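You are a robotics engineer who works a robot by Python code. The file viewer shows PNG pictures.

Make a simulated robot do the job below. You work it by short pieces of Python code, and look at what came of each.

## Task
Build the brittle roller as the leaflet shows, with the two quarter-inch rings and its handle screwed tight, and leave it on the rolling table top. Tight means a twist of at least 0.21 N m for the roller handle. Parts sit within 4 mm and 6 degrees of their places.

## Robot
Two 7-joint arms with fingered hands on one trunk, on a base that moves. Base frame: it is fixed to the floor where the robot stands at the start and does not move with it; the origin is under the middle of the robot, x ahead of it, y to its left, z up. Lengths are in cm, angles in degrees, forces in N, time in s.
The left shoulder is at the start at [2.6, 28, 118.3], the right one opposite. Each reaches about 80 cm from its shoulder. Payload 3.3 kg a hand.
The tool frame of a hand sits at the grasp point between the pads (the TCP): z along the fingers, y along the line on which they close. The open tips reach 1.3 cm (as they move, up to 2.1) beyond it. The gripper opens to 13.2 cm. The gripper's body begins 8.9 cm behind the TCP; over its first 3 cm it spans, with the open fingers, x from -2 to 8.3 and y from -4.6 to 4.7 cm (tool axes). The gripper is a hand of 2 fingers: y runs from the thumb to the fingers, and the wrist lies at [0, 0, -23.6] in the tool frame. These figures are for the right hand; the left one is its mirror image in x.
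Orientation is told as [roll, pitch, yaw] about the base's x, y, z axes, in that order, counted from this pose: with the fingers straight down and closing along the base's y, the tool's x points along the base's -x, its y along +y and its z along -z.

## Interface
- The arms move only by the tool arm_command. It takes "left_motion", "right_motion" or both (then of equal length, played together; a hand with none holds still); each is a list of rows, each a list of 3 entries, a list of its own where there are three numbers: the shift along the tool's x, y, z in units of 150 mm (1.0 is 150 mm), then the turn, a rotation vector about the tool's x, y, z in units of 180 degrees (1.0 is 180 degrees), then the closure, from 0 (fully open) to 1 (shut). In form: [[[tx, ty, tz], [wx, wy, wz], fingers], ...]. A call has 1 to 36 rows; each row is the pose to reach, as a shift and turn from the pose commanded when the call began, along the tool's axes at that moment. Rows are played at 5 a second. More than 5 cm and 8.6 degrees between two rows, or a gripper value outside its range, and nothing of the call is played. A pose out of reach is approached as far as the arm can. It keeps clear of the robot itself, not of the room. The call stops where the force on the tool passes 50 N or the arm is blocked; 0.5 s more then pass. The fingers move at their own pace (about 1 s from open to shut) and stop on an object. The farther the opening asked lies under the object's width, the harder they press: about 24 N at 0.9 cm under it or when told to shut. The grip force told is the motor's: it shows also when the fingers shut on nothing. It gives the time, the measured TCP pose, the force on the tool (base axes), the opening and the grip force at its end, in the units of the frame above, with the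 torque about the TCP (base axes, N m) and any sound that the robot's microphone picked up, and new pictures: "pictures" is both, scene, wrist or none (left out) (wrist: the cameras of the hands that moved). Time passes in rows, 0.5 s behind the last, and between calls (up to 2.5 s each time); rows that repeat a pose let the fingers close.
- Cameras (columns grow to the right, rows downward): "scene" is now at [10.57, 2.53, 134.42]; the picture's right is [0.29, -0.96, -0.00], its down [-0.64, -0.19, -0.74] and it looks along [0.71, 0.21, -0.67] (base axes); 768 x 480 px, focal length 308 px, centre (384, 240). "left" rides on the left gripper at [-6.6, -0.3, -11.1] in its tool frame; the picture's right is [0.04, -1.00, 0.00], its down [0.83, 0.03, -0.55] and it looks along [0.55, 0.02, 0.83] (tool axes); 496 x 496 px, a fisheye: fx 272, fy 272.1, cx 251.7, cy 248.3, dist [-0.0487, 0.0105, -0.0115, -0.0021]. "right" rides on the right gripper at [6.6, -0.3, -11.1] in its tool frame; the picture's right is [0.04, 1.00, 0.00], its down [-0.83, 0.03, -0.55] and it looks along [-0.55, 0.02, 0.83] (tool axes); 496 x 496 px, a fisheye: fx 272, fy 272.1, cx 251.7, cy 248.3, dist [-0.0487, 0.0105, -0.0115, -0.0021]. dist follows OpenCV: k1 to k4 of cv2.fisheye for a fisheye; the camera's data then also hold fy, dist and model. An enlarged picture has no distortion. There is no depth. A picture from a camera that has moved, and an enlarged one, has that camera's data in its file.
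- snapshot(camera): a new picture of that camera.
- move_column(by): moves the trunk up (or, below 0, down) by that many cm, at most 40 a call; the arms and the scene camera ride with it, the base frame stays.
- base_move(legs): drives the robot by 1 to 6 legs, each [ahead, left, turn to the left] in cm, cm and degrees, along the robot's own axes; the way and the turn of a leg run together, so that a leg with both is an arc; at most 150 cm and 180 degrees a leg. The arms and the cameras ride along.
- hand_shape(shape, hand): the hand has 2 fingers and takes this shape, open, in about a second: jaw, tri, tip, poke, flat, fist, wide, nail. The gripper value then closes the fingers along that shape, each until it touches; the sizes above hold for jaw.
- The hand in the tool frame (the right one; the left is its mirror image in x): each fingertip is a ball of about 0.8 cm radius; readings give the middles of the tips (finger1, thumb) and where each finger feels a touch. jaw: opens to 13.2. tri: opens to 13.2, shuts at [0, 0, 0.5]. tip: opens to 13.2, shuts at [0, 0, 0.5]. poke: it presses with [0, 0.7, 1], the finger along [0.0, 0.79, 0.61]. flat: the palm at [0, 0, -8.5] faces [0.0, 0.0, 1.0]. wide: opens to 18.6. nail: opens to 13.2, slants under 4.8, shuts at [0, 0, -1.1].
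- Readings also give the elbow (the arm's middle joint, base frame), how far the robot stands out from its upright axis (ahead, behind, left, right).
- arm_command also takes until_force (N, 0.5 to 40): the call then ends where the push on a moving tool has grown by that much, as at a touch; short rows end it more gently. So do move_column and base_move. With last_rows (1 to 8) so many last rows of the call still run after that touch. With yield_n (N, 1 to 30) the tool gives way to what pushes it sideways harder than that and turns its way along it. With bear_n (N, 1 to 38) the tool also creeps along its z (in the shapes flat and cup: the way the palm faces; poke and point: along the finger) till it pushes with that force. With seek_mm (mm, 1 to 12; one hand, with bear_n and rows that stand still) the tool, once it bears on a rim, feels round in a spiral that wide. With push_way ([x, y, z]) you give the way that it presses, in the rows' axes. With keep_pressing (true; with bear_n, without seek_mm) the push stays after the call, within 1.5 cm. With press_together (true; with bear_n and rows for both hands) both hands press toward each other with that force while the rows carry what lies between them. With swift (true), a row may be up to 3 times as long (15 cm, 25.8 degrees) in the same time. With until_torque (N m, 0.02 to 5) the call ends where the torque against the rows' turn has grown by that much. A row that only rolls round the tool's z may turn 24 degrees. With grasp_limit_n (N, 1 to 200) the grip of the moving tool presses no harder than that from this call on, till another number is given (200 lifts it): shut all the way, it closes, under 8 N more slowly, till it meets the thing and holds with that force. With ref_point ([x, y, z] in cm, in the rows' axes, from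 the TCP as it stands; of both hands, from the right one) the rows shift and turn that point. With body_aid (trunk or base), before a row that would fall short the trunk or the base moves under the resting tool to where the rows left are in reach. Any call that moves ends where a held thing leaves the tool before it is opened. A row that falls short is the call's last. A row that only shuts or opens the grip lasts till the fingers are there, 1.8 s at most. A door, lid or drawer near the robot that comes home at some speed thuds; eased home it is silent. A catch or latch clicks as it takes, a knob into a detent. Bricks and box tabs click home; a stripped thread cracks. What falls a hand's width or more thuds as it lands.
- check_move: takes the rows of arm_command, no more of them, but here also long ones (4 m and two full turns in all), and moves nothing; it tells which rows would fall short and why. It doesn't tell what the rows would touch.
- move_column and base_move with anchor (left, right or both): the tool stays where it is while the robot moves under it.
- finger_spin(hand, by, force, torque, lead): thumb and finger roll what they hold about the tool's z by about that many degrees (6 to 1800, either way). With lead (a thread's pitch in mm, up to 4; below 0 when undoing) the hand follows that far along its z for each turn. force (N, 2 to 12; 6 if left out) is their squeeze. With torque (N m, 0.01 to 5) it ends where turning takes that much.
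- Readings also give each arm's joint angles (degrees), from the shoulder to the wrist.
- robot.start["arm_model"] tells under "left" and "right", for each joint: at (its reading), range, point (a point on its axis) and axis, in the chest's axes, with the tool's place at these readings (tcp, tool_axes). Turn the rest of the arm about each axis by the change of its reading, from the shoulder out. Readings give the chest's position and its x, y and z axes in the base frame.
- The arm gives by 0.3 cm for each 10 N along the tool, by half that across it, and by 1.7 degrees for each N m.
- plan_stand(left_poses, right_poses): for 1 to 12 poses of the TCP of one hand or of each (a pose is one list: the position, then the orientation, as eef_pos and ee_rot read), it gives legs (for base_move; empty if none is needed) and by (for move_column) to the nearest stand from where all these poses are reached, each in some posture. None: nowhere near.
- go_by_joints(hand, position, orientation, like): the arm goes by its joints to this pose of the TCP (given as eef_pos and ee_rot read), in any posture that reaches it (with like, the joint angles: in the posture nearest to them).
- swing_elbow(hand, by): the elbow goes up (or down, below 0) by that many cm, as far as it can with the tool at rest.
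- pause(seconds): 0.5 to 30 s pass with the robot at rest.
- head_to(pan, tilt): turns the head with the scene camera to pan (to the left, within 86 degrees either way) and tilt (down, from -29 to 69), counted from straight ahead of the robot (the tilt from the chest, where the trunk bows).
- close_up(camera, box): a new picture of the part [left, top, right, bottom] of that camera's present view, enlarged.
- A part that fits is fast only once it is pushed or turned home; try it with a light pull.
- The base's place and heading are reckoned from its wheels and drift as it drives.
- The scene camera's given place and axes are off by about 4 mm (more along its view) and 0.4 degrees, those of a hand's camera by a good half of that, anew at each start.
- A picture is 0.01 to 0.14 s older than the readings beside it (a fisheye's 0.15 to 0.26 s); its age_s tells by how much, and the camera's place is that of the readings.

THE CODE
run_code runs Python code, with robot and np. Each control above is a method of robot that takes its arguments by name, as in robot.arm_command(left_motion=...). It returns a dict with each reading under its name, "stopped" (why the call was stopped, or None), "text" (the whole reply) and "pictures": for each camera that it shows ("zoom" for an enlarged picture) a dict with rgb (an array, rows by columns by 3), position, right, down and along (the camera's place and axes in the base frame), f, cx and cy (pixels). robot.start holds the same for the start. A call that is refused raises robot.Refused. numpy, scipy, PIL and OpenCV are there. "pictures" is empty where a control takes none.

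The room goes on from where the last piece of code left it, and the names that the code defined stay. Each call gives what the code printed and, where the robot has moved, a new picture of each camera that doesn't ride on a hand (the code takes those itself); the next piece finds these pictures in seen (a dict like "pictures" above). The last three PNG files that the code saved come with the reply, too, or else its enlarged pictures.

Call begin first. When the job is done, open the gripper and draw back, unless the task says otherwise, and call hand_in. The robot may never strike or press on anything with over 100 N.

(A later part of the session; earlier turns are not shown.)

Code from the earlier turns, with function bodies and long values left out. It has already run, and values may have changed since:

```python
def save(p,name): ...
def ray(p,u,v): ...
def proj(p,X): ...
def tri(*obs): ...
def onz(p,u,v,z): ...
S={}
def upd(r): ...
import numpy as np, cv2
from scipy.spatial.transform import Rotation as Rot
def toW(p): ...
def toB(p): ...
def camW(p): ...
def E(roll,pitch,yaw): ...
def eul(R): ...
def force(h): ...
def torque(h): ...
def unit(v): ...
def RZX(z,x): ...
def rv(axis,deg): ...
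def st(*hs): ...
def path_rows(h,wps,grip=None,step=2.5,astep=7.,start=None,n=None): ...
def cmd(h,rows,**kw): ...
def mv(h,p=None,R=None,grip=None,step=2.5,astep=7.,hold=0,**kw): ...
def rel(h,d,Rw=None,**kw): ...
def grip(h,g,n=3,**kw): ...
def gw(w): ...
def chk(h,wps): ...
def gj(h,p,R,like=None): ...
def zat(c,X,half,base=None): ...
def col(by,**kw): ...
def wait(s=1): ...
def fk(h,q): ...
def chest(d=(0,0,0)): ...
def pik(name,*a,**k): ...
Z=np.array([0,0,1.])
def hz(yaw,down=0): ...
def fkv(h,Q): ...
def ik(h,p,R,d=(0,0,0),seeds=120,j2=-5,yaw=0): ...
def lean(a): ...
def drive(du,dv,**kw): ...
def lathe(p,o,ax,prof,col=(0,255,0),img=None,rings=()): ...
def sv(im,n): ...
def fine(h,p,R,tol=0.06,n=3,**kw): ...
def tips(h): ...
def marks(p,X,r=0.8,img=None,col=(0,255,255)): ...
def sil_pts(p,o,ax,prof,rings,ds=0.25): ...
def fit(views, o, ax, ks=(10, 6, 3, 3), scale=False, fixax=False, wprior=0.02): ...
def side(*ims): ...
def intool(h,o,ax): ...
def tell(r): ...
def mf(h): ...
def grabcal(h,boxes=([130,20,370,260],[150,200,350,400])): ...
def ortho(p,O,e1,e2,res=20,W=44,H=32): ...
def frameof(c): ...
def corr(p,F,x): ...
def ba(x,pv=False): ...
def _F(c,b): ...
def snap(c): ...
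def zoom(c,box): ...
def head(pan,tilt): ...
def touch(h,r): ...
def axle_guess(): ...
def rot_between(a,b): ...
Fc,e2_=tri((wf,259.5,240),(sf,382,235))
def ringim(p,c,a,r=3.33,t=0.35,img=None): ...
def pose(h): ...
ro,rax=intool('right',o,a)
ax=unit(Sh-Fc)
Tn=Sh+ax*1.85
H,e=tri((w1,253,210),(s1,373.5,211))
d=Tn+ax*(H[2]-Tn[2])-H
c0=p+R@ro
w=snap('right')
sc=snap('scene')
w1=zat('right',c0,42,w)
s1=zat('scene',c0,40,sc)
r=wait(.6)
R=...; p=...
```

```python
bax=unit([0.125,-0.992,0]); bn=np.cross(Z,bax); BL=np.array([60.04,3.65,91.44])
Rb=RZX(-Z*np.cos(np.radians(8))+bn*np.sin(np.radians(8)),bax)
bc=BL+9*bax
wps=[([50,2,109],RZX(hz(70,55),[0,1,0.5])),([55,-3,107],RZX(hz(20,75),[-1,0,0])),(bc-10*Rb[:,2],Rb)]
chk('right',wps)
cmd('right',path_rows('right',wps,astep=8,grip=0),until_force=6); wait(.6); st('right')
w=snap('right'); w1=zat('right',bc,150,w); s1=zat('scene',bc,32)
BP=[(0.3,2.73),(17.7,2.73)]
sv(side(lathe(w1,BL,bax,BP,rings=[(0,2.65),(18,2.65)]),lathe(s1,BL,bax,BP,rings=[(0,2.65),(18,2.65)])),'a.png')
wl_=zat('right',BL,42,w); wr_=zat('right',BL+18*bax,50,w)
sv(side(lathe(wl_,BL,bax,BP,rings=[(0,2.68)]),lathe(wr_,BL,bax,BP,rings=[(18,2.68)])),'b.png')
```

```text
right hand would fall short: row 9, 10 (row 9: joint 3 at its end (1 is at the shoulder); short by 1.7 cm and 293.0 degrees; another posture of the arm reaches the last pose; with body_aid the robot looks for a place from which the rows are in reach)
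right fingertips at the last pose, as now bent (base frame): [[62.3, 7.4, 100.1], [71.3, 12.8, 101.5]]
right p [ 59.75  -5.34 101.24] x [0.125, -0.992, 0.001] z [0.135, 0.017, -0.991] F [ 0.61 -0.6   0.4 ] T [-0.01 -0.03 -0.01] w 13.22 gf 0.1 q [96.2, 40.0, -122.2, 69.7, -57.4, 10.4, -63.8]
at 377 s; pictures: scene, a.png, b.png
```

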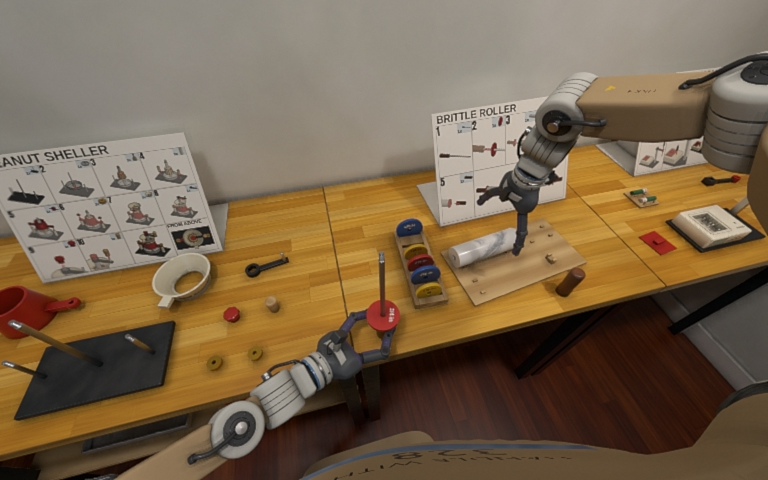

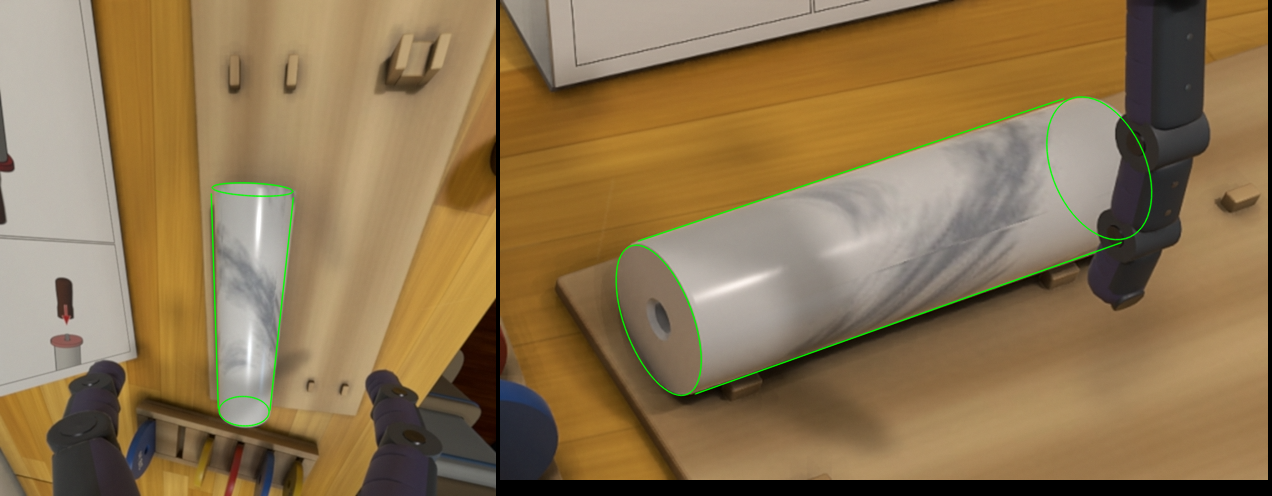

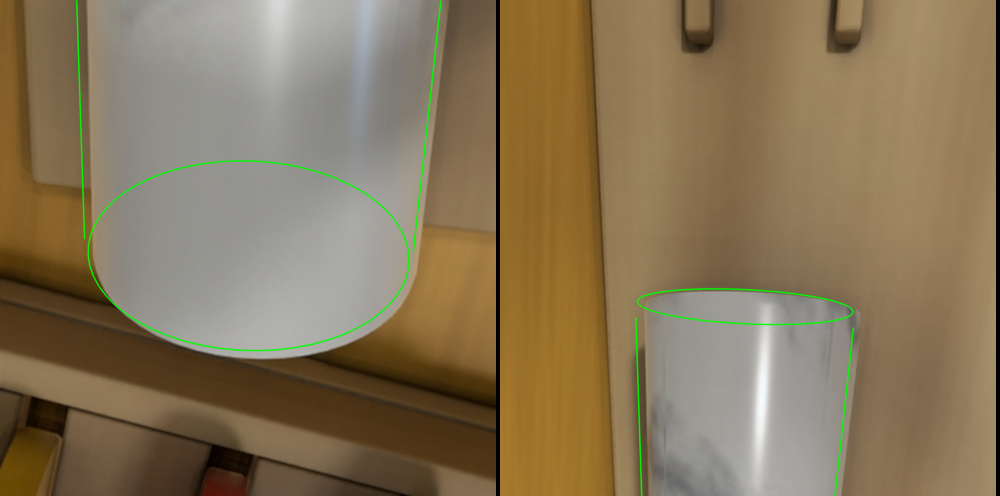

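```python
BL=BL+[-0.12,0.06,0]; bc=BL+9*bax
gb=bc-0.25*Rb[:,2]
mv('right',gb-4*Rb[:,2],Rb,grip=gw(7.4),step=1.5,until_force=4,hold=1)
mv('right',gb,Rb,step=0.5,until_force=2.5); fine('right',gb,Rb,tol=0.1); st('right'); print(gb)
if not S['stopped']:
    r=cmd('right',[[[0,0,0],[0,0,0],gw(w)] for w in (6.6,6,5.5,5,4.5,4,4,4)],grasp_limit_n=200); st('right'); print(touch('right',r),S['right_fingertips'],mf('right'))
    rel('right',[0,0,2],step=0.3); r=wait(1.5); st('right'); print(touch('right',r),S['right_fingertips'],mf('right'))
    p,R=pose('right'); w=snap('right'); s1=zat('scene',p,36)
    sv(side(lathe(w,BL+p-gb,bax,[(s,2.73) for s in range(19)],rings=[(18,2.68)]),lathe(s1,BL+p-gb,bax,BP,rings=[(0,2.68),(18,2.68)])),'a.png')
```

```text
right p [61.01 -5.28 91.6 ] x [0.125, -0.992, -0.002] z [0.138, 0.02, -0.99] F [-0.31  0.03 -0.3 ] T [ 0.01  0.01 -0.01] w 7.32 gf 0.0 q [80.7, 31.1, -123.7, 50.1, -46.1, 13.8, -67.8]
[61.01 -5.22 91.69]
right p [61.05 -5.24 91.56] x [0.124, -0.992, -0.002] z [0.138, 0.02, -0.99] F [ 0.31 -0.03  0.  ] T [-0.01 -0.02  0.  ] w 4.8 gf 22.0 q [80.6, 31.0, -123.7, 50.1, -46.0, 13.7, -67.8]
[[0.0, 2.57, 0.37], [0.0, -2.69, 0.45]] [[-0.01, 3.0, 0.55], [-0.01, -3.31, 0.46]] [ 0.15 -0.05 -0.13]
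right p [61.06 -5.4  93.48] x [0.125, -0.992, -0.003] z [0.137, 0.02, -0.99] F [-0.68  0.19 -9.3 ] T [-0.02  0.03  0.  ] w 4.7 gf 18.4 q [83.8, 33.1, -123.0, 54.6, -48.5, 12.4, -67.1]
[[0.0, 2.66, 0.51], [0.01, -2.58, 0.4]] [[0.05, 3.22, 0.51], [0.01, -3.19, 0.42]] [ -0.09   0.03 -10.51]
at 390 s; pictures: scene, a.png
```

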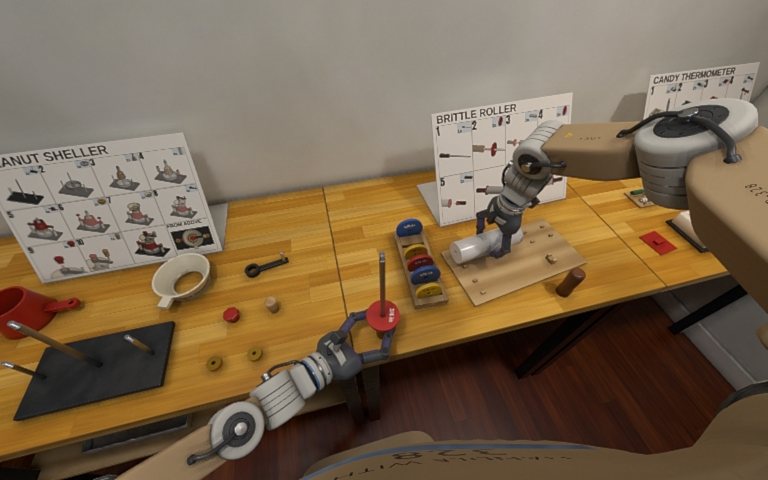

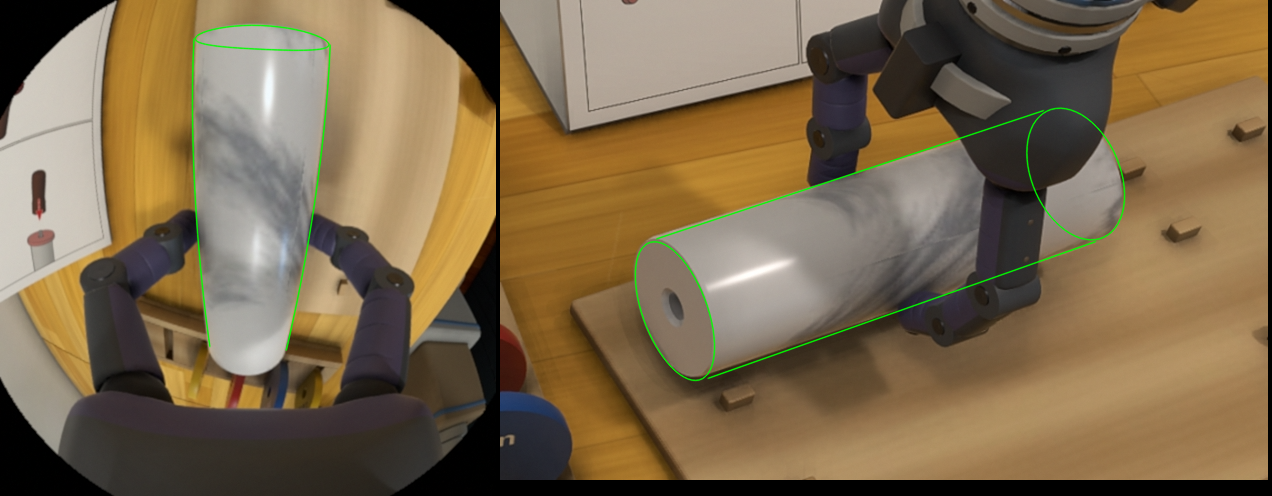

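```python
r=grip('right',1.0,n=3); st('right'); print(touch('right',r))
def bview(n):
    w=snap('right'); return w['rgb']
ims=[bview(0)]
Rv=RZX(hz(80),-Z)
p,R=pose('right')
w_=Rot.from_matrix(R.T@Rv).as_rotvec(); Rh_=R@Rot.from_rotvec(w_*0.5).as_matrix()
wps=[(p+[-1,0,5],R),([56,0,104],Rh_),([51,6,110],Rv)]
r=chk('right',wps)
if 'every row' in r['text']:
    mv('right',*wps[0],step=0.8); mv('right',*wps[1],step=0.8,astep=3); r=wait(.8); st('right'); print(touch('right',r)); ims.append(bview(1))
    if S['right_grasp_force']>15:
        mv('right',*wps[2],step=0.8,astep=3); r=wait(2); st('right'); print(touch('right',r),mf('right')); ims.append(bview(2))
sv(side(*ims),'a.png')
```

```text
right p [61.06 -5.4  93.48] x [0.124, -0.992, -0.003] z [0.137, 0.02, -0.99] F [ 0.22  0.01 -9.5 ] T [0.04 0.01 0.02] w 4.65 gf 24.1 q [83.8, 33.1, -123.0, 54.6, -48.5, 12.4, -67.1]
[[-0.11, 2.79, 0.48], [0.02, -2.62, 0.45]]
every row is in reach
right fingertips at the last pose, as now bent (base frame): [[50.7, 16.7, 110.0], [56.8, 18.1, 110.1]]
right p [ 56.03  -0.03 104.07] x [0.057, -0.707, -0.705] z [0.13, 0.705, -0.697] F [ -0.82   0.36 -10.  ] T [ 0.03 -0.01 -0.03] w 4.65 gf 23.5 q [82.1, 56.2, -107.5, 64.4, -43.6, 47.5, -68.7]
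[[-0.05, 2.75, 0.43], [0.01, -2.6, 0.49]]
right p [ 50.97   5.97 109.95] x [0.002, 0.005, -1.0] z [0.175, 0.985, 0.005] F [  0.29  -0.34 -10.1 ] T [-0.02  0.03  0.02] w 4.68 gf 23.7 q [40.8, 59.8, -68.3, 66.4, -21.4, 75.3, -52.5]
[[-0.03, 2.71, 0.52], [0.06, -2.64, 0.49]] [ -0.1   -0.14 -10.23]
at 404 s; pictures: scene, a.png
```

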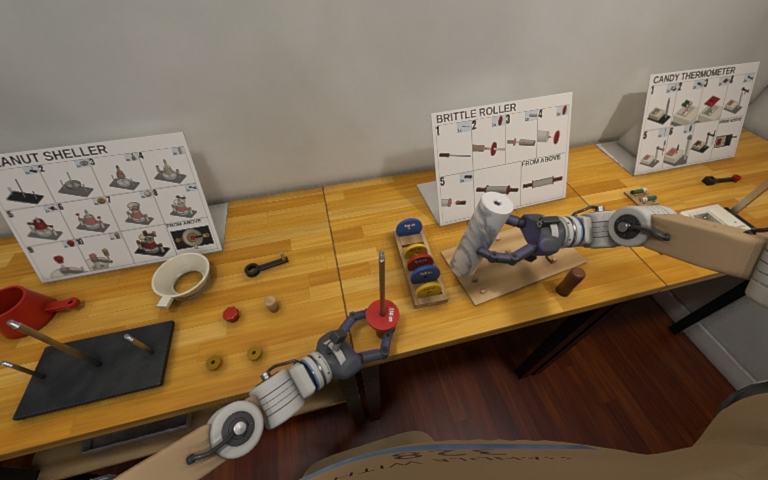

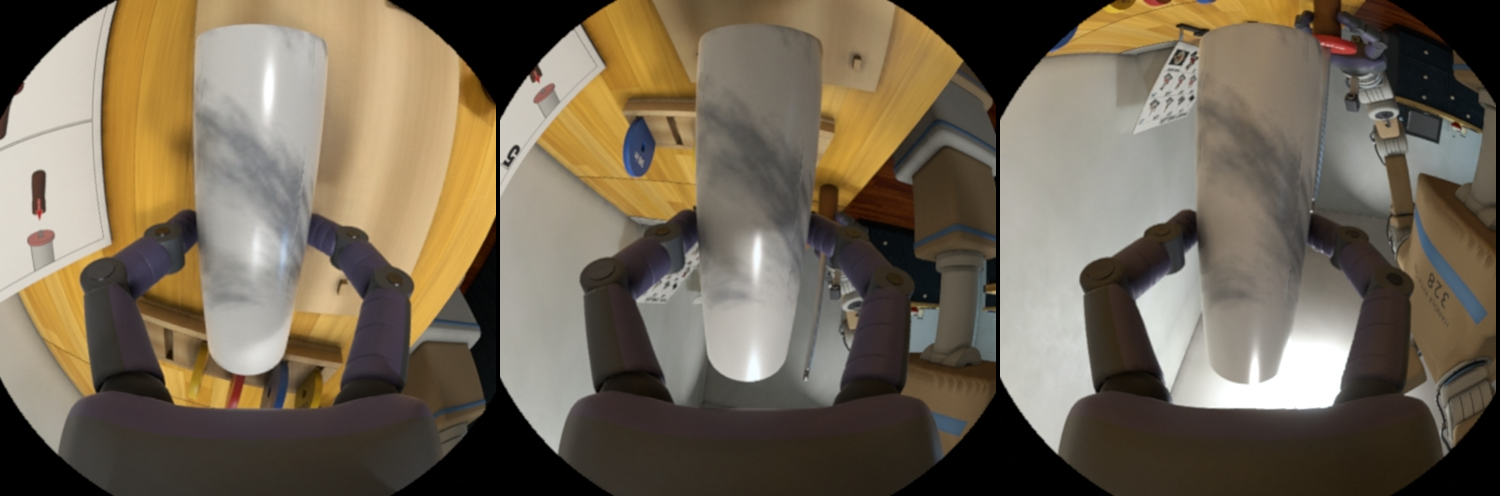

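```python
wps=[([47,15,129.5],Rv)]
r=chk('right',wps)
if 'every row' in r['text']:
    mv('right',*wps[0],step=1,until_force=6); r=wait(1); st(); print(touch('right',r))
sc=head(-15,42)
p,R=pose('right'); bc=p+0.4*R[:,2]
w=snap('right'); wA=zat('right',bc-[0,0,7.5],85,w); wB=zat('right',bc+[0,0,6],75,w); s1=zat('scene',bc,75,sc)
b0=bc-9*Z
sv(side(lathe(wA,b0,Z,BP,rings=[(0,2.68)]),lathe(wB,b0,Z,BP,rings=[(18,2.68)]),lathe(s1,b0,Z,BP,rings=[(0,2.68),(18,2.68)])),'a.png')
```

```text
every row is in reach
right fingertips at the last pose, as now bent (base frame): [[43.6, 23.4, 129.5], [49.8, 24.8, 129.5]]
left p [46.68 25.72 93.41] x [-0.11, 0.217, -0.97] z [0.449, -0.86, -0.244] F [0.67 0.03 0.4 ] T [ 0.   -0.02  0.01] w 2.95 gf 24.3 q [20.6, 13.2, -74.0, 73.4, 3.7, 6.5, 115.3]
right p [ 47.08  15.19 129.63] x [-0.004, -0.001, -1.0] z [0.175, 0.985, -0.001] F [ -0.58  -0.07 -10.3 ] T [-0.04 -0.    0.  ] w 4.7 gf 24.0 q [31.2, 76.6, -37.7, 117.1, -12.8, 43.5, -18.1]
[[0.02, 2.52, 0.49], [0.01, -2.69, 0.53]]
at 415 s; pictures: scene, a.png
```

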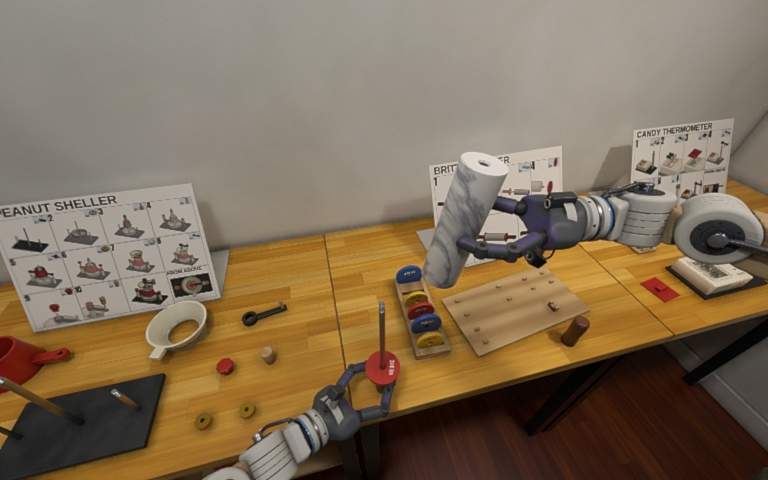

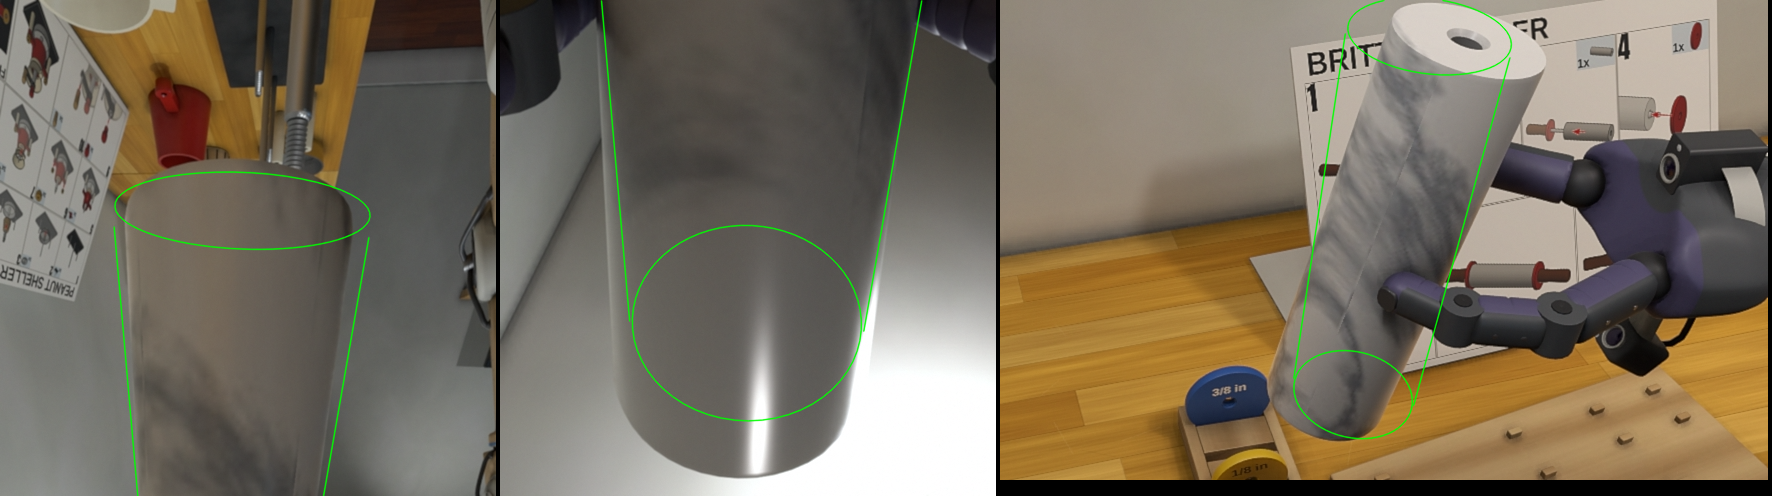

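```python
def fitbarrel(b0,a0,ks=(16,10,5,3,2),name='a.png',top=True):
    w=snap('right'); sc=snap('scene'); c=b0+9*a0
    wA=zat('right',b0+1.5*a0,85,w); wB=zat('right',b0+15*a0,75,w); s1=zat('scene',c,82,sc)
    vs=[(wA,[(0.4,2.73),(6,2.73)],[(0.05,2.68,-60,60)]),(wB,[(10.5,2.73),(17.6,2.73)],[(17.9,2.7,-70,70)]),(s1,[(0.4,2.73),(17.6,2.73)],[(0.1,2.7,-75,75),(18,2.62),(18,0.72)])]
    o,a,ims=fit(vs,b0,a0,ks=ks); sv(side(*ims),name); return o,a
a0=rv(R[:,1],-8)@Z
if a0@R[:,2]>0: a0=rv(R[:,1],8)@Z
b0,a0=fitbarrel(bc-9*a0,a0); print(intool('right',b0,a0))
wait(3); b0,a0=fitbarrel(b0,a0,ks=(6,3,2),name='b.png'); print(intool('right',b0,a0))
```

```text
fit o [ 47.38  16.85 120.5 ] ax [-0.0202, -0.1548, 0.9877] scale 1.000 med res 0.67
(array([ 9.13, -0.04,  1.7 ]), array([-0.99, -0.  , -0.16]))
fit o [ 47.39  16.85 120.49] ax [-0.0207, -0.1552, 0.9877] scale 1.000 med res 0.66
(array([ 9.13, -0.04,  1.7 ]), array([-0.99, -0.  , -0.16]))
at 418 s; pictures: scene, a.png, b.png
```

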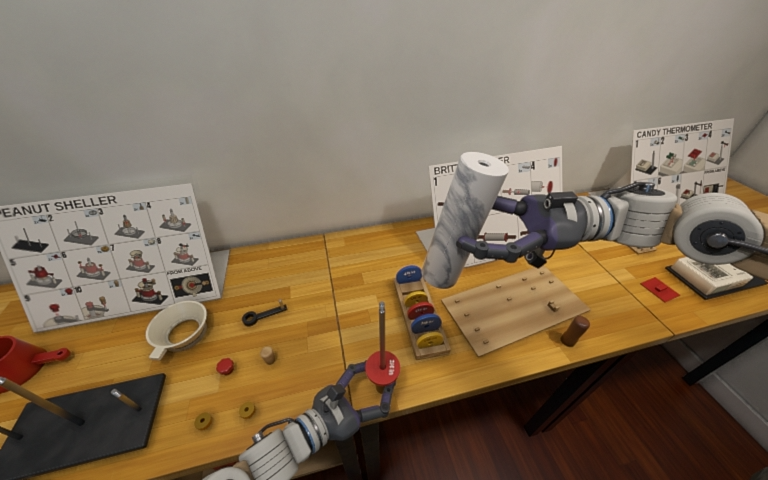

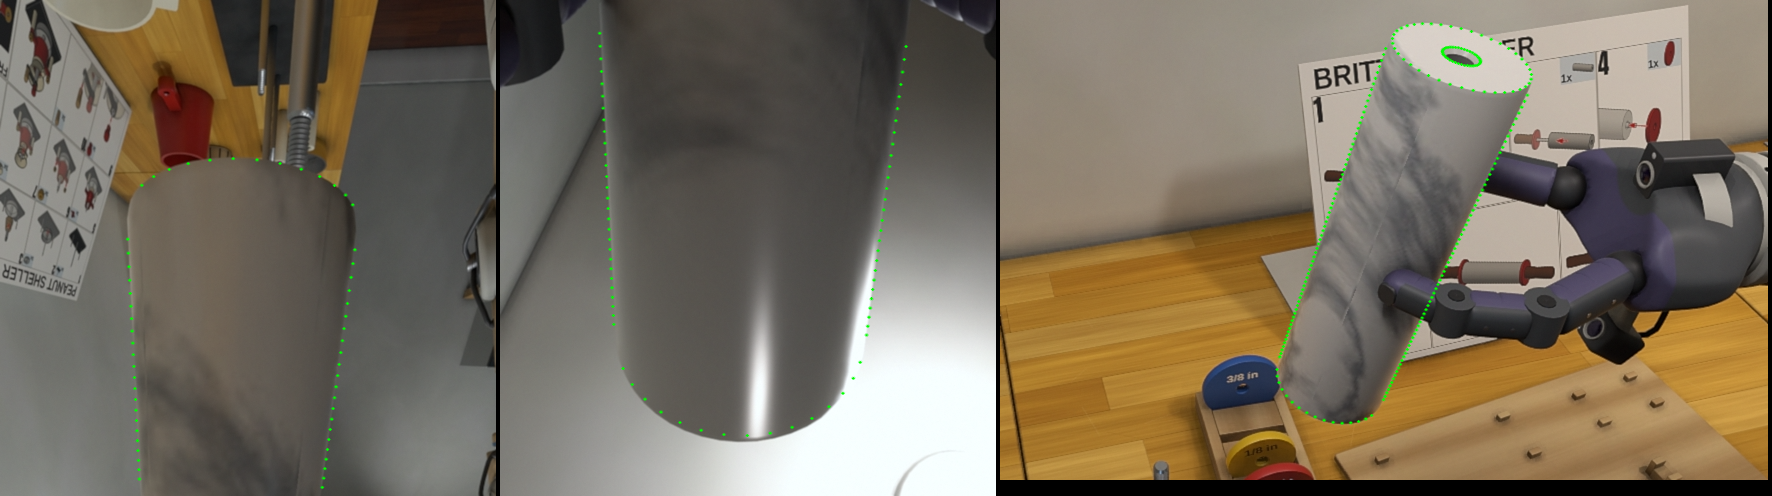

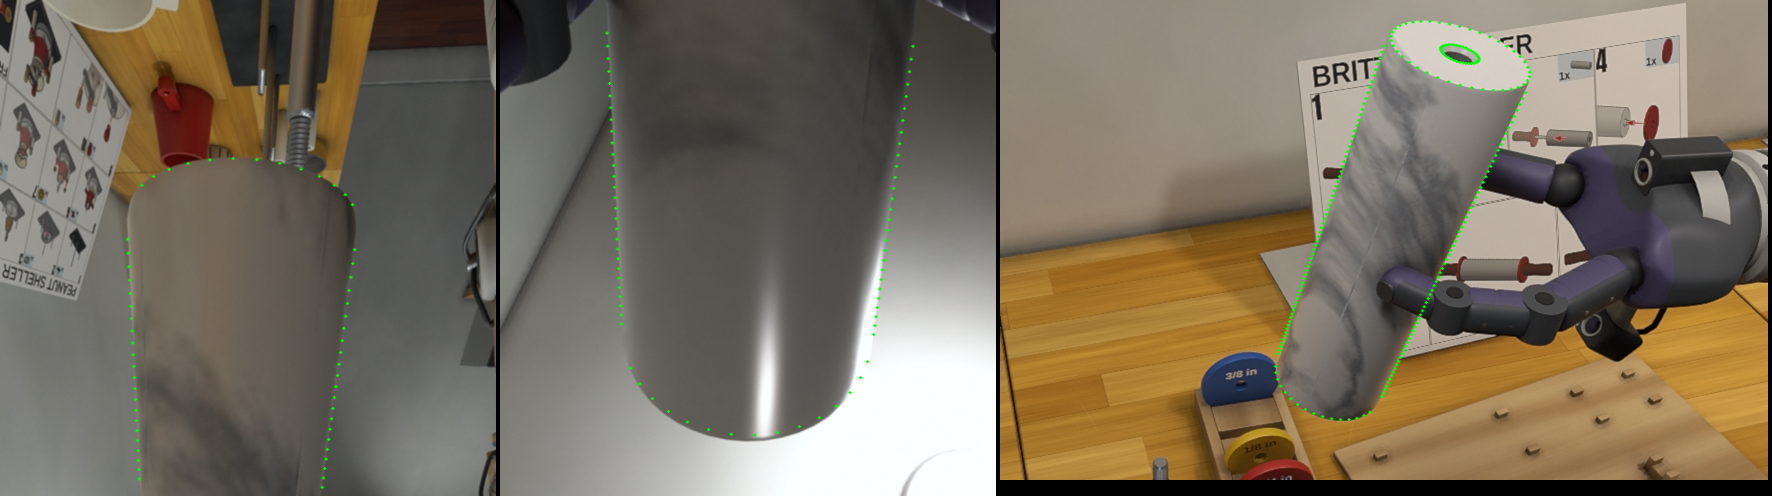

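```python
bo,bt=intool('right',b0,a0); p,R=pose('right')
Rn=rot_between(a0,ax)@R
tgt=Tn+[0,-4.5,2.2]
mv('right',tgt-Rn@bo,Rn,step=0.6,astep=1.2,until_force=4); wait(1); st()
p,R=pose('right')
b0,a0=fitbarrel(p+R@bo,R@bt,ks=(10,5,3,2)); print(intool('right',b0,a0))
w=snap('right'); sc=snap('scene'); wl=snap('left')
wt=zat('right',Tn-[0,0,0.5],42,w); stp=zat('scene',Tn,20,sc); sv(side(marks(wt,Tn,0.31),marks(stp,Tn,0.31)),'b.png')
sf=zat('scene',Fc+[0,0,1],20,sc); lf=zat('left',Fc+[0,0,3],70,wl); sv(side(marks(lf,Fc+[0,0,.75],0.5),marks(sf,Fc+[0,0,.75],0.5)),'c.png')
```

```text
left p [46.68 25.72 93.41] x [-0.11, 0.217, -0.97] z [0.449, -0.86, -0.244] F [0.29 0.42 0.7 ] T [-0.   -0.03  0.02] w 2.95 gf 23.2 q [20.6, 13.1, -74.0, 73.1, 3.8, 6.7, 115.3]
right p [ 46.4   21.07 128.86] x [-0.009, -0.171, -0.985] z [0.176, 0.97, -0.17] F [ -0.56   0.47 -10.7 ] T [-0.01  0.02  0.02] w 4.7 gf 24.4 q [44.7, 70.0, -41.7, 125.7, -27.6, 26.5, -16.4]
fit o [ 46.71  21.38 119.57] ax [-0.0199, -0.0122, 0.9997] scale 1.000 med res 0.71
(array([ 9.1 , -0.05,  1.93]), array([-0.98, -0.  , -0.19]))
at 422 s; pictures: scene, a.png, b.png, c.png
```

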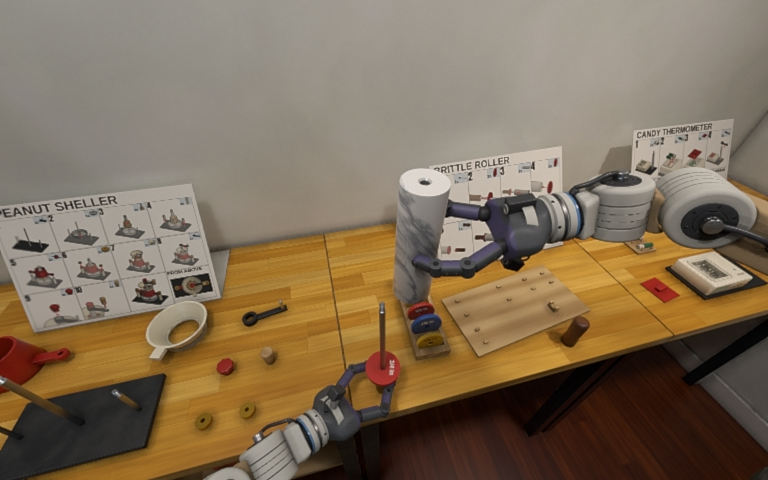

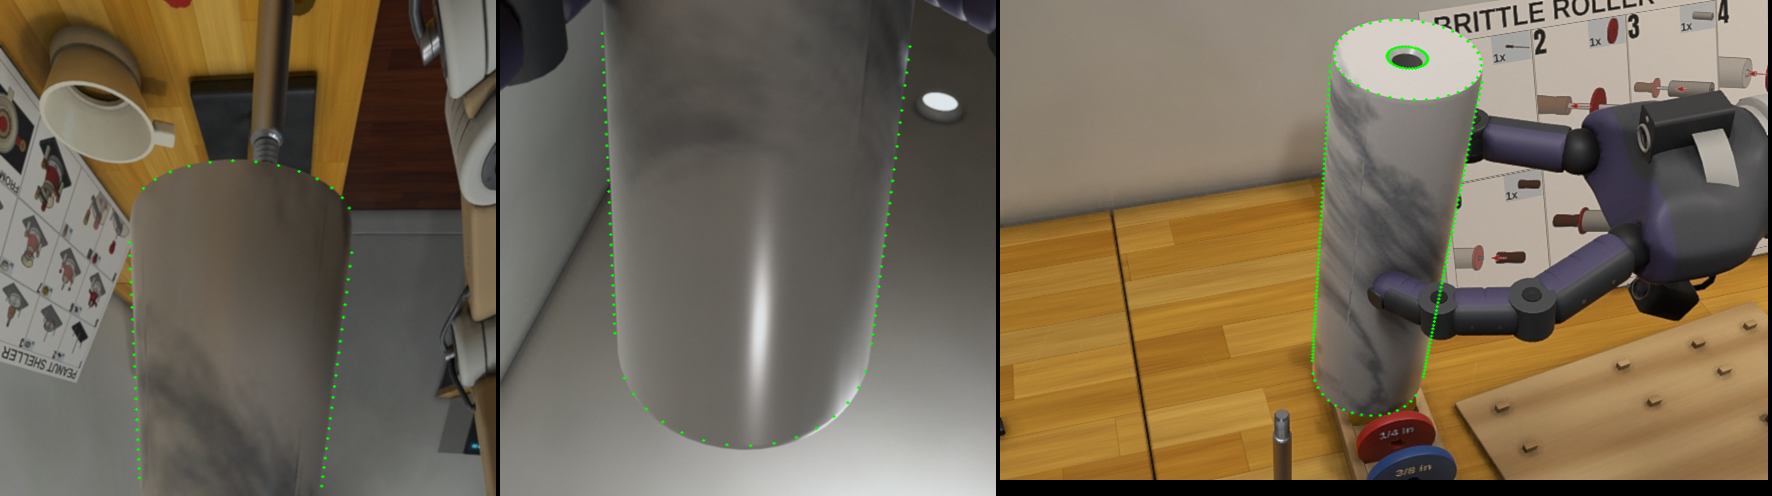

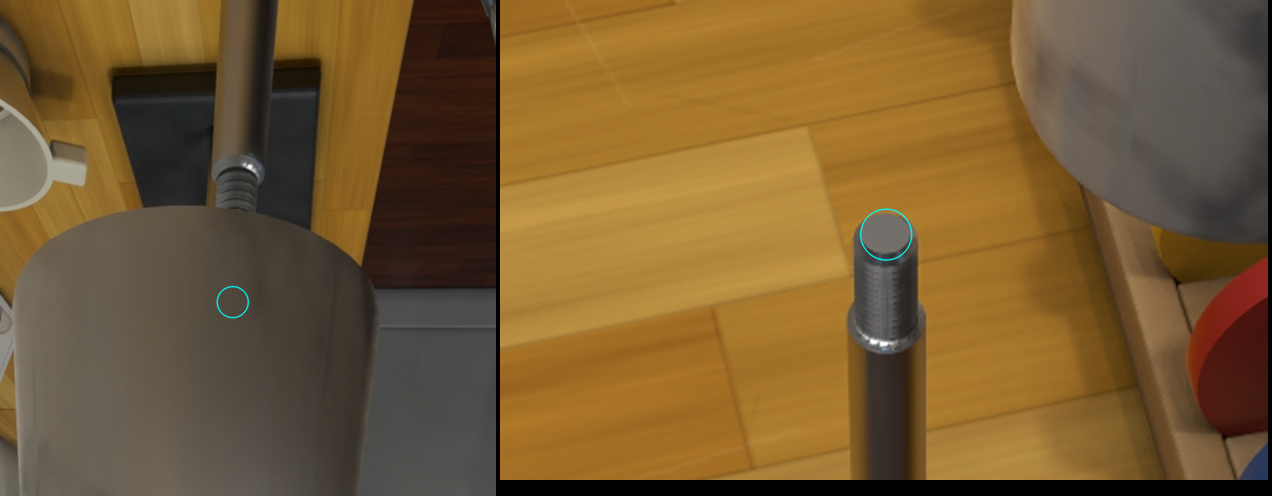

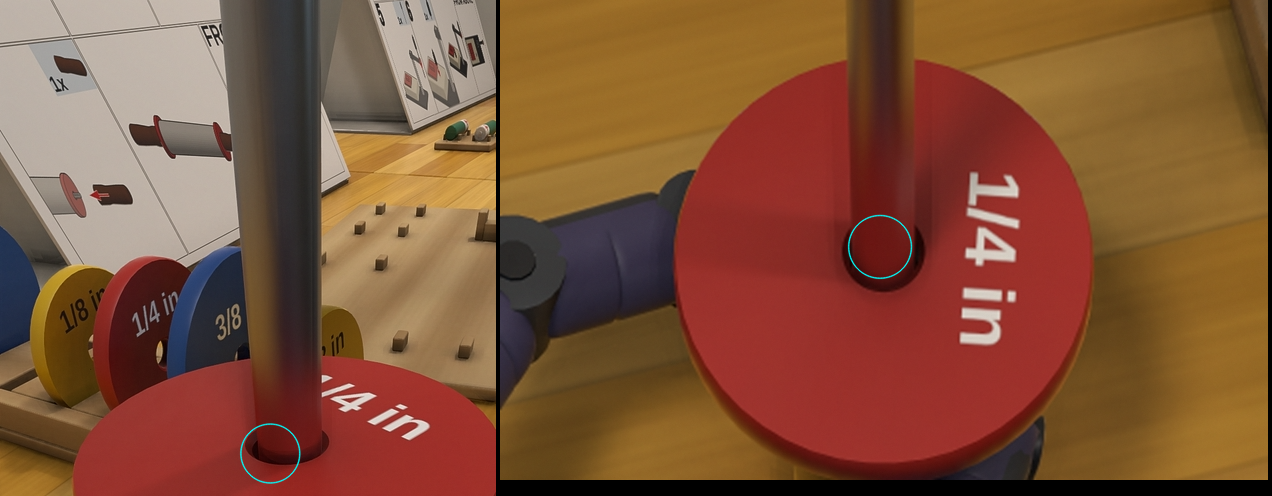

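```python
Sh,e=tri((wt,238,172),(stp,386.5,320)); print(Sh,e)
F2=onz(sf,382.5,252,97.2); print(F2)
ax=unit(Sh-F2); print(ax.round(4).tolist()); Tn=Sh+1.85*ax; print(Tn)
bo,bt=intool('right',b0,a0); p,R=pose('right')
Rn=rot_between(a0,ax)@R
mv('right',Tn+1.0*ax-Rn@bo,Rn,step=0.25,astep=1,until_force=3); wait(1); st()
p,R=pose('right')
b0,a0=fitbarrel(p+R@bo,R@bt,ks=(8,5,3,2)); print(intool('right',b0,a0))
w=snap('right'); sc=snap('scene')
wt=zat('right',Tn-[0,0,0.5],55,w); stp=zat('scene',Tn,22,sc); sv(side(lathe(wt,Sh,ax,[(-8,.5),(0,.5)],rings=[(0,.5)]),lathe(stp,Sh,ax,[(-8,.5),(0,.5)],rings=[(0,.5)])),'b.png')
```

```text
[ 46.78  25.72 115.71] [0.01 0.01]
[46.89 25.59 97.2 ]
[-0.006, 0.0071, 1.0]
[ 46.77  25.74 117.56]
left p [46.68 25.72 93.4 ] x [-0.11, 0.217, -0.97] z [0.449, -0.86, -0.244] F [-0.47 -0.56  0.2 ] T [ 0.02 -0.01  0.03] w 2.94 gf 24.4 q [20.6, 13.1, -74.0, 73.1, 3.8, 6.7, 115.3]
right p [ 46.44  25.57 127.96] x [-0.024, -0.18, -0.983] z [0.171, 0.968, -0.182] F [  0.77  -0.23 -10.1 ] T [0.02 0.   0.01] w 4.7 gf 24.0 q [48.0, 60.9, -44.5, 127.1, -32.0, 16.9, -15.5]
fit o [ 46.68  26.05 118.73] ax [-0.0103, -0.0199, 0.9997] scale 1.000 med res 0.33
(array([ 8.99, -0.08,  2.19]), array([-0.98, -0.  , -0.2 ]))
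at 427 s; pictures: scene, a.png, b.png
```

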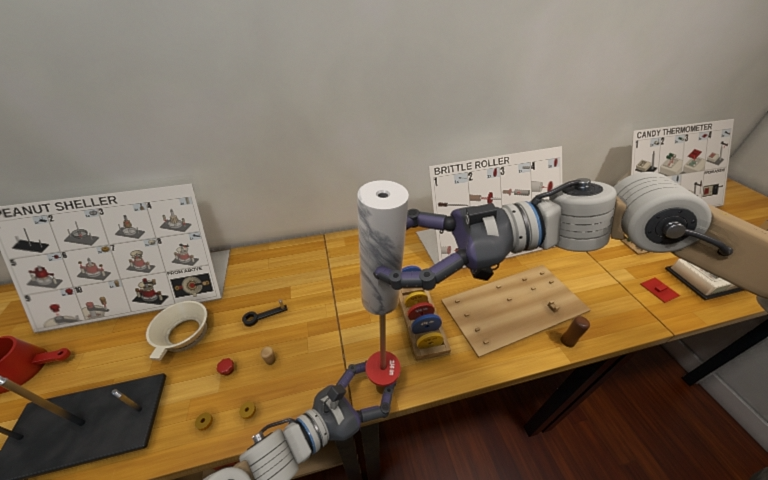

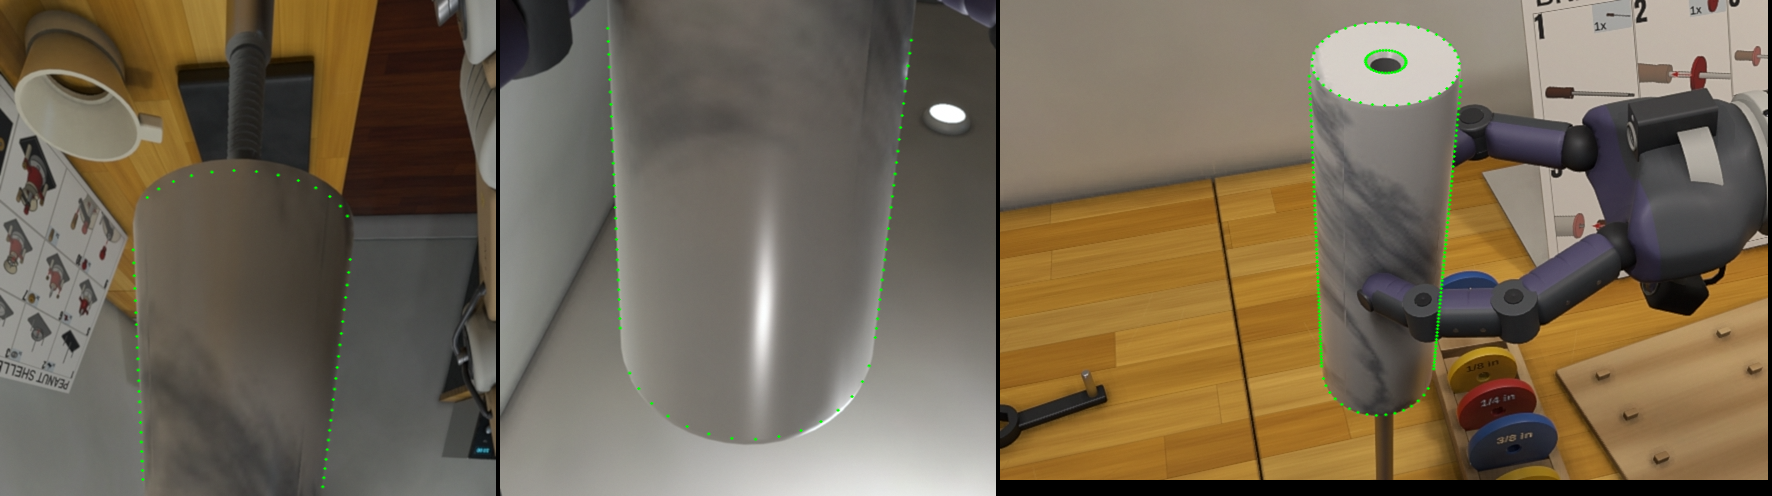

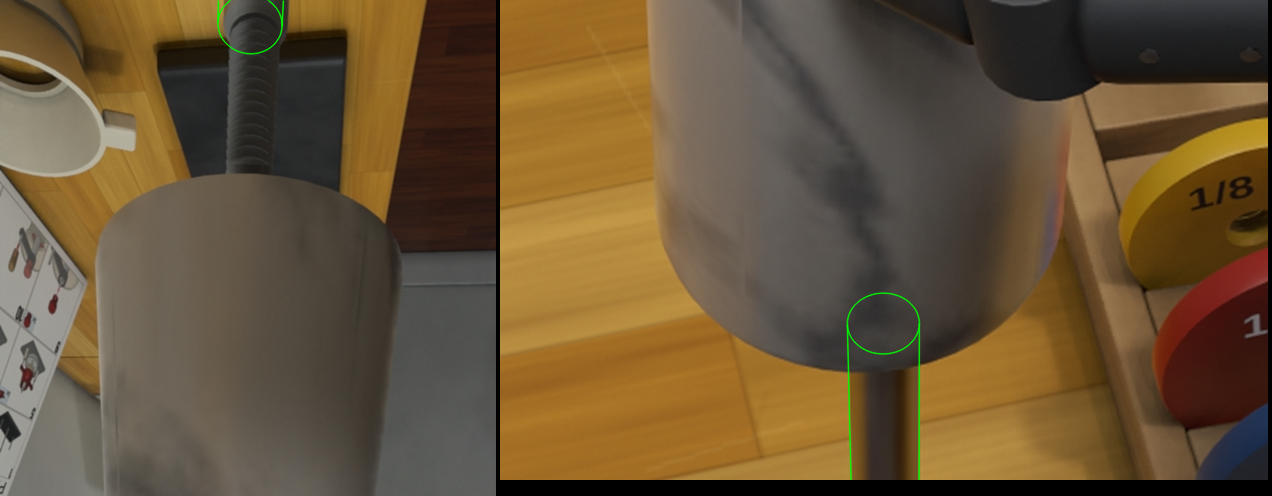

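```python
b0=b0-0.15*a0
bo,bt=intool('right',b0,a0); p,R=pose('right')
Rn=rot_between(a0,ax)@R
mv('right',Tn+0.35*ax+[0,-0.05,0]-Rn@bo,Rn,step=0.1,astep=0.25,until_force=3); wait(1); st('right')
p,R=pose('right')
b0,a0=fitbarrel(p+R@bo,R@bt,ks=(8,5,3,2)); print(intool('right',b0,a0))
w=snap('right'); sc=snap('scene')
wt=zat('right',Tn-[0,0,0.5],55,w); stp=zat('scene',Tn,22,sc); sv(side(lathe(wt,Sh,ax,[(-8,.5),(0,.5)],rings=[(0,.5)],img=lathe(wt,Tn,ax,[(0.45,2.73),(9,2.73)],col=(255,255,0))),lathe(stp,Sh,ax,[(-8,.5),(0,.5)],rings=[(0,.5)],img=lathe(stp,Tn,ax,[(0.45,2.73),(9,2.73)],col=(255,255,0)))),'b.png')
```

```text
right p [ 46.76  25.42 127.37] x [-0.026, -0.209, -0.978] z [0.171, 0.963, -0.21] F [  1.08   0.72 -10.  ] T [-0.03  0.01 -0.02] w 4.7 gf 24.0 q [49.1, 60.8, -45.0, 126.6, -33.7, 16.7, -15.7]
fit o [ 46.99  25.69 118.05] ax [-0.0096, 0.0003, 1.0] scale 1.000 med res 0.48
(array([ 9.05, -0.08,  2.26]), array([-0.98, -0.  , -0.21]))
at 430 s; pictures: scene, a.png, b.png
```

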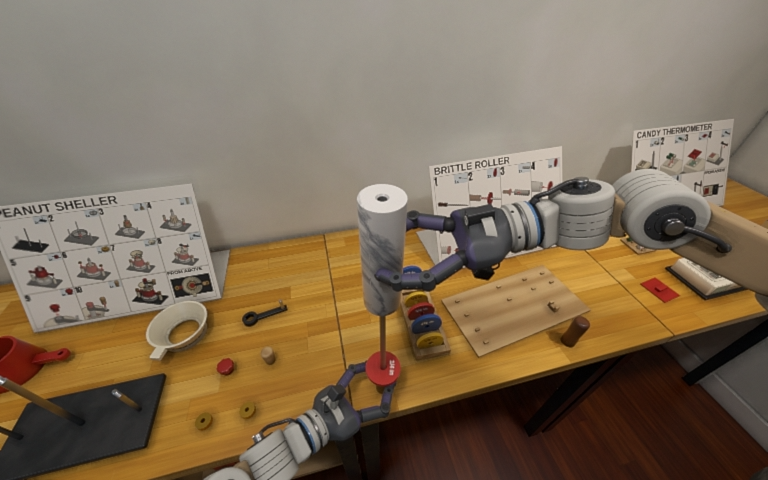

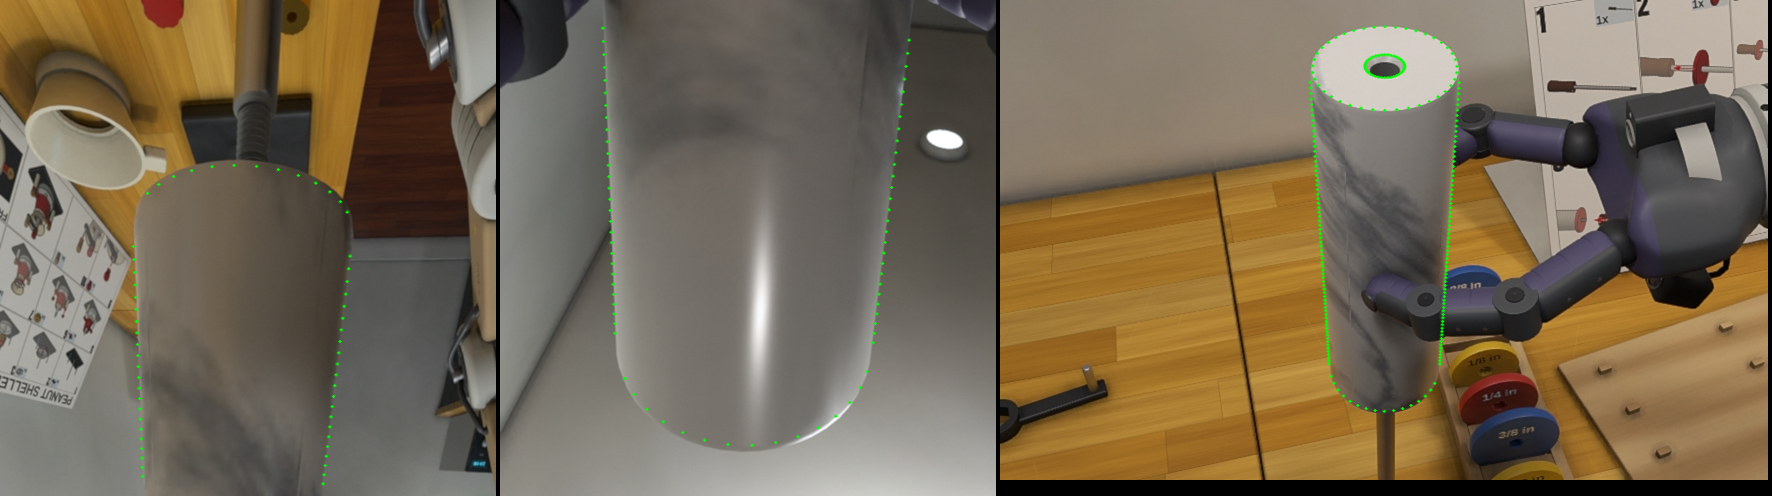

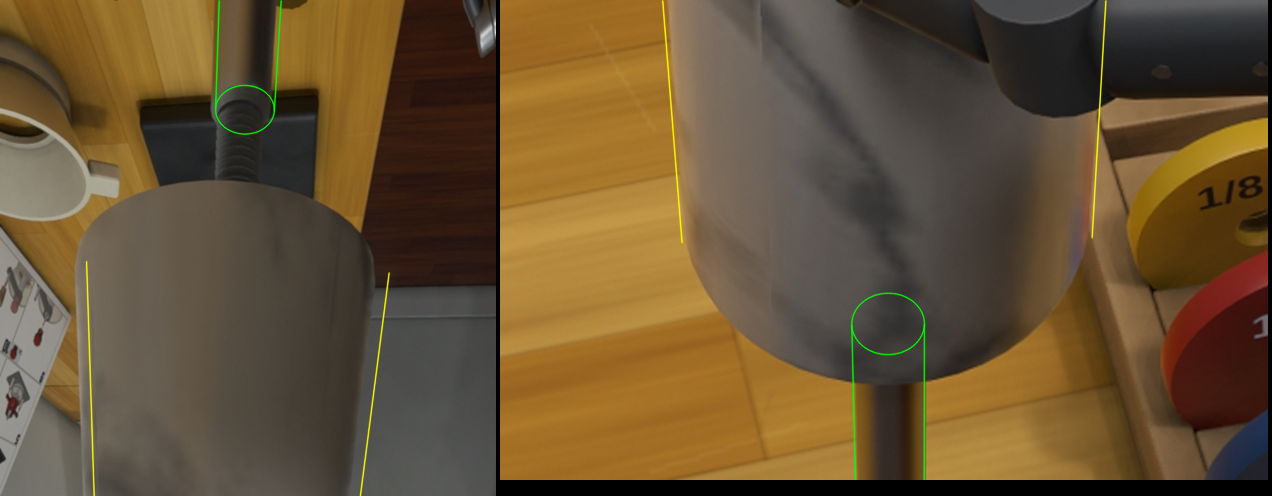

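```python
p,R=pose('right'); d=np.array([-0.19,0.03,0])
cmd('right',path_rows('right',[(p+d,R),(p+d,R),(p+d-ax*1.7,R)],step=0.1),until_force=3); wait(.8); st(); print(mf('right'),mf('left'))
p,R=pose('right'); bo,bt=intool('right',b0+(p-pose('right')[0]),a0) if False else (np.array([9.05,-0.08,2.26]),unit([-0.978,0,-0.209]))
b0,a0=fitbarrel(p+R@bo,R@bt,ks=(8,5,3,2)); print(intool('right',b0,a0))
w=snap('right'); sc=snap('scene')
wt=zat('right',Tn-[0,0,1.5],55,w); stp=zat('scene',Tn-[0,0,2],22,sc); sv(side(lathe(wt,Sh,ax,[(-8,.5),(0,.5)],rings=[(0,.5)],img=lathe(wt,Tn,ax,[(-1,2.73),(9,2.73)],col=(255,255,0))),lathe(stp,Sh,ax,[(-8,.5),(0,.5)],rings=[(0,.5)],img=lathe(stp,Tn,ax,[(-1,2.73),(9,2.73)],col=(255,255,0)))),'b.png')
```

```text
left p [46.68 25.72 93.4 ] x [-0.11, 0.217, -0.97] z [0.449, -0.86, -0.244] F [-0.33 -1.49  0.5 ] T [ 0.01 -0.    0.  ] w 2.94 gf 23.7 q [20.6, 13.1, -74.0, 73.1, 3.8, 6.7, 115.3]
right p [ 46.5   25.53 125.57] x [-0.027, -0.208, -0.978] z [0.171, 0.963, -0.21] F [ -0.42   0.29 -11.1 ] T [-0.02  0.02  0.  ] w 4.7 gf 23.7 q [46.3, 60.7, -46.0, 126.1, -32.4, 16.4, -19.0]
[ -0.02   0.04 -10.46] [-0.19 -0.16  0.77]
fit o [ 46.71  25.82 116.35] ax [-0.0095, -0.0071, 0.9999] scale 1.000 med res 0.50
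(array([ 8.95, -0.07,  2.25]), array([-0.98, -0.  , -0.22]))
at 435 s; pictures: scene, a.png, b.png
```

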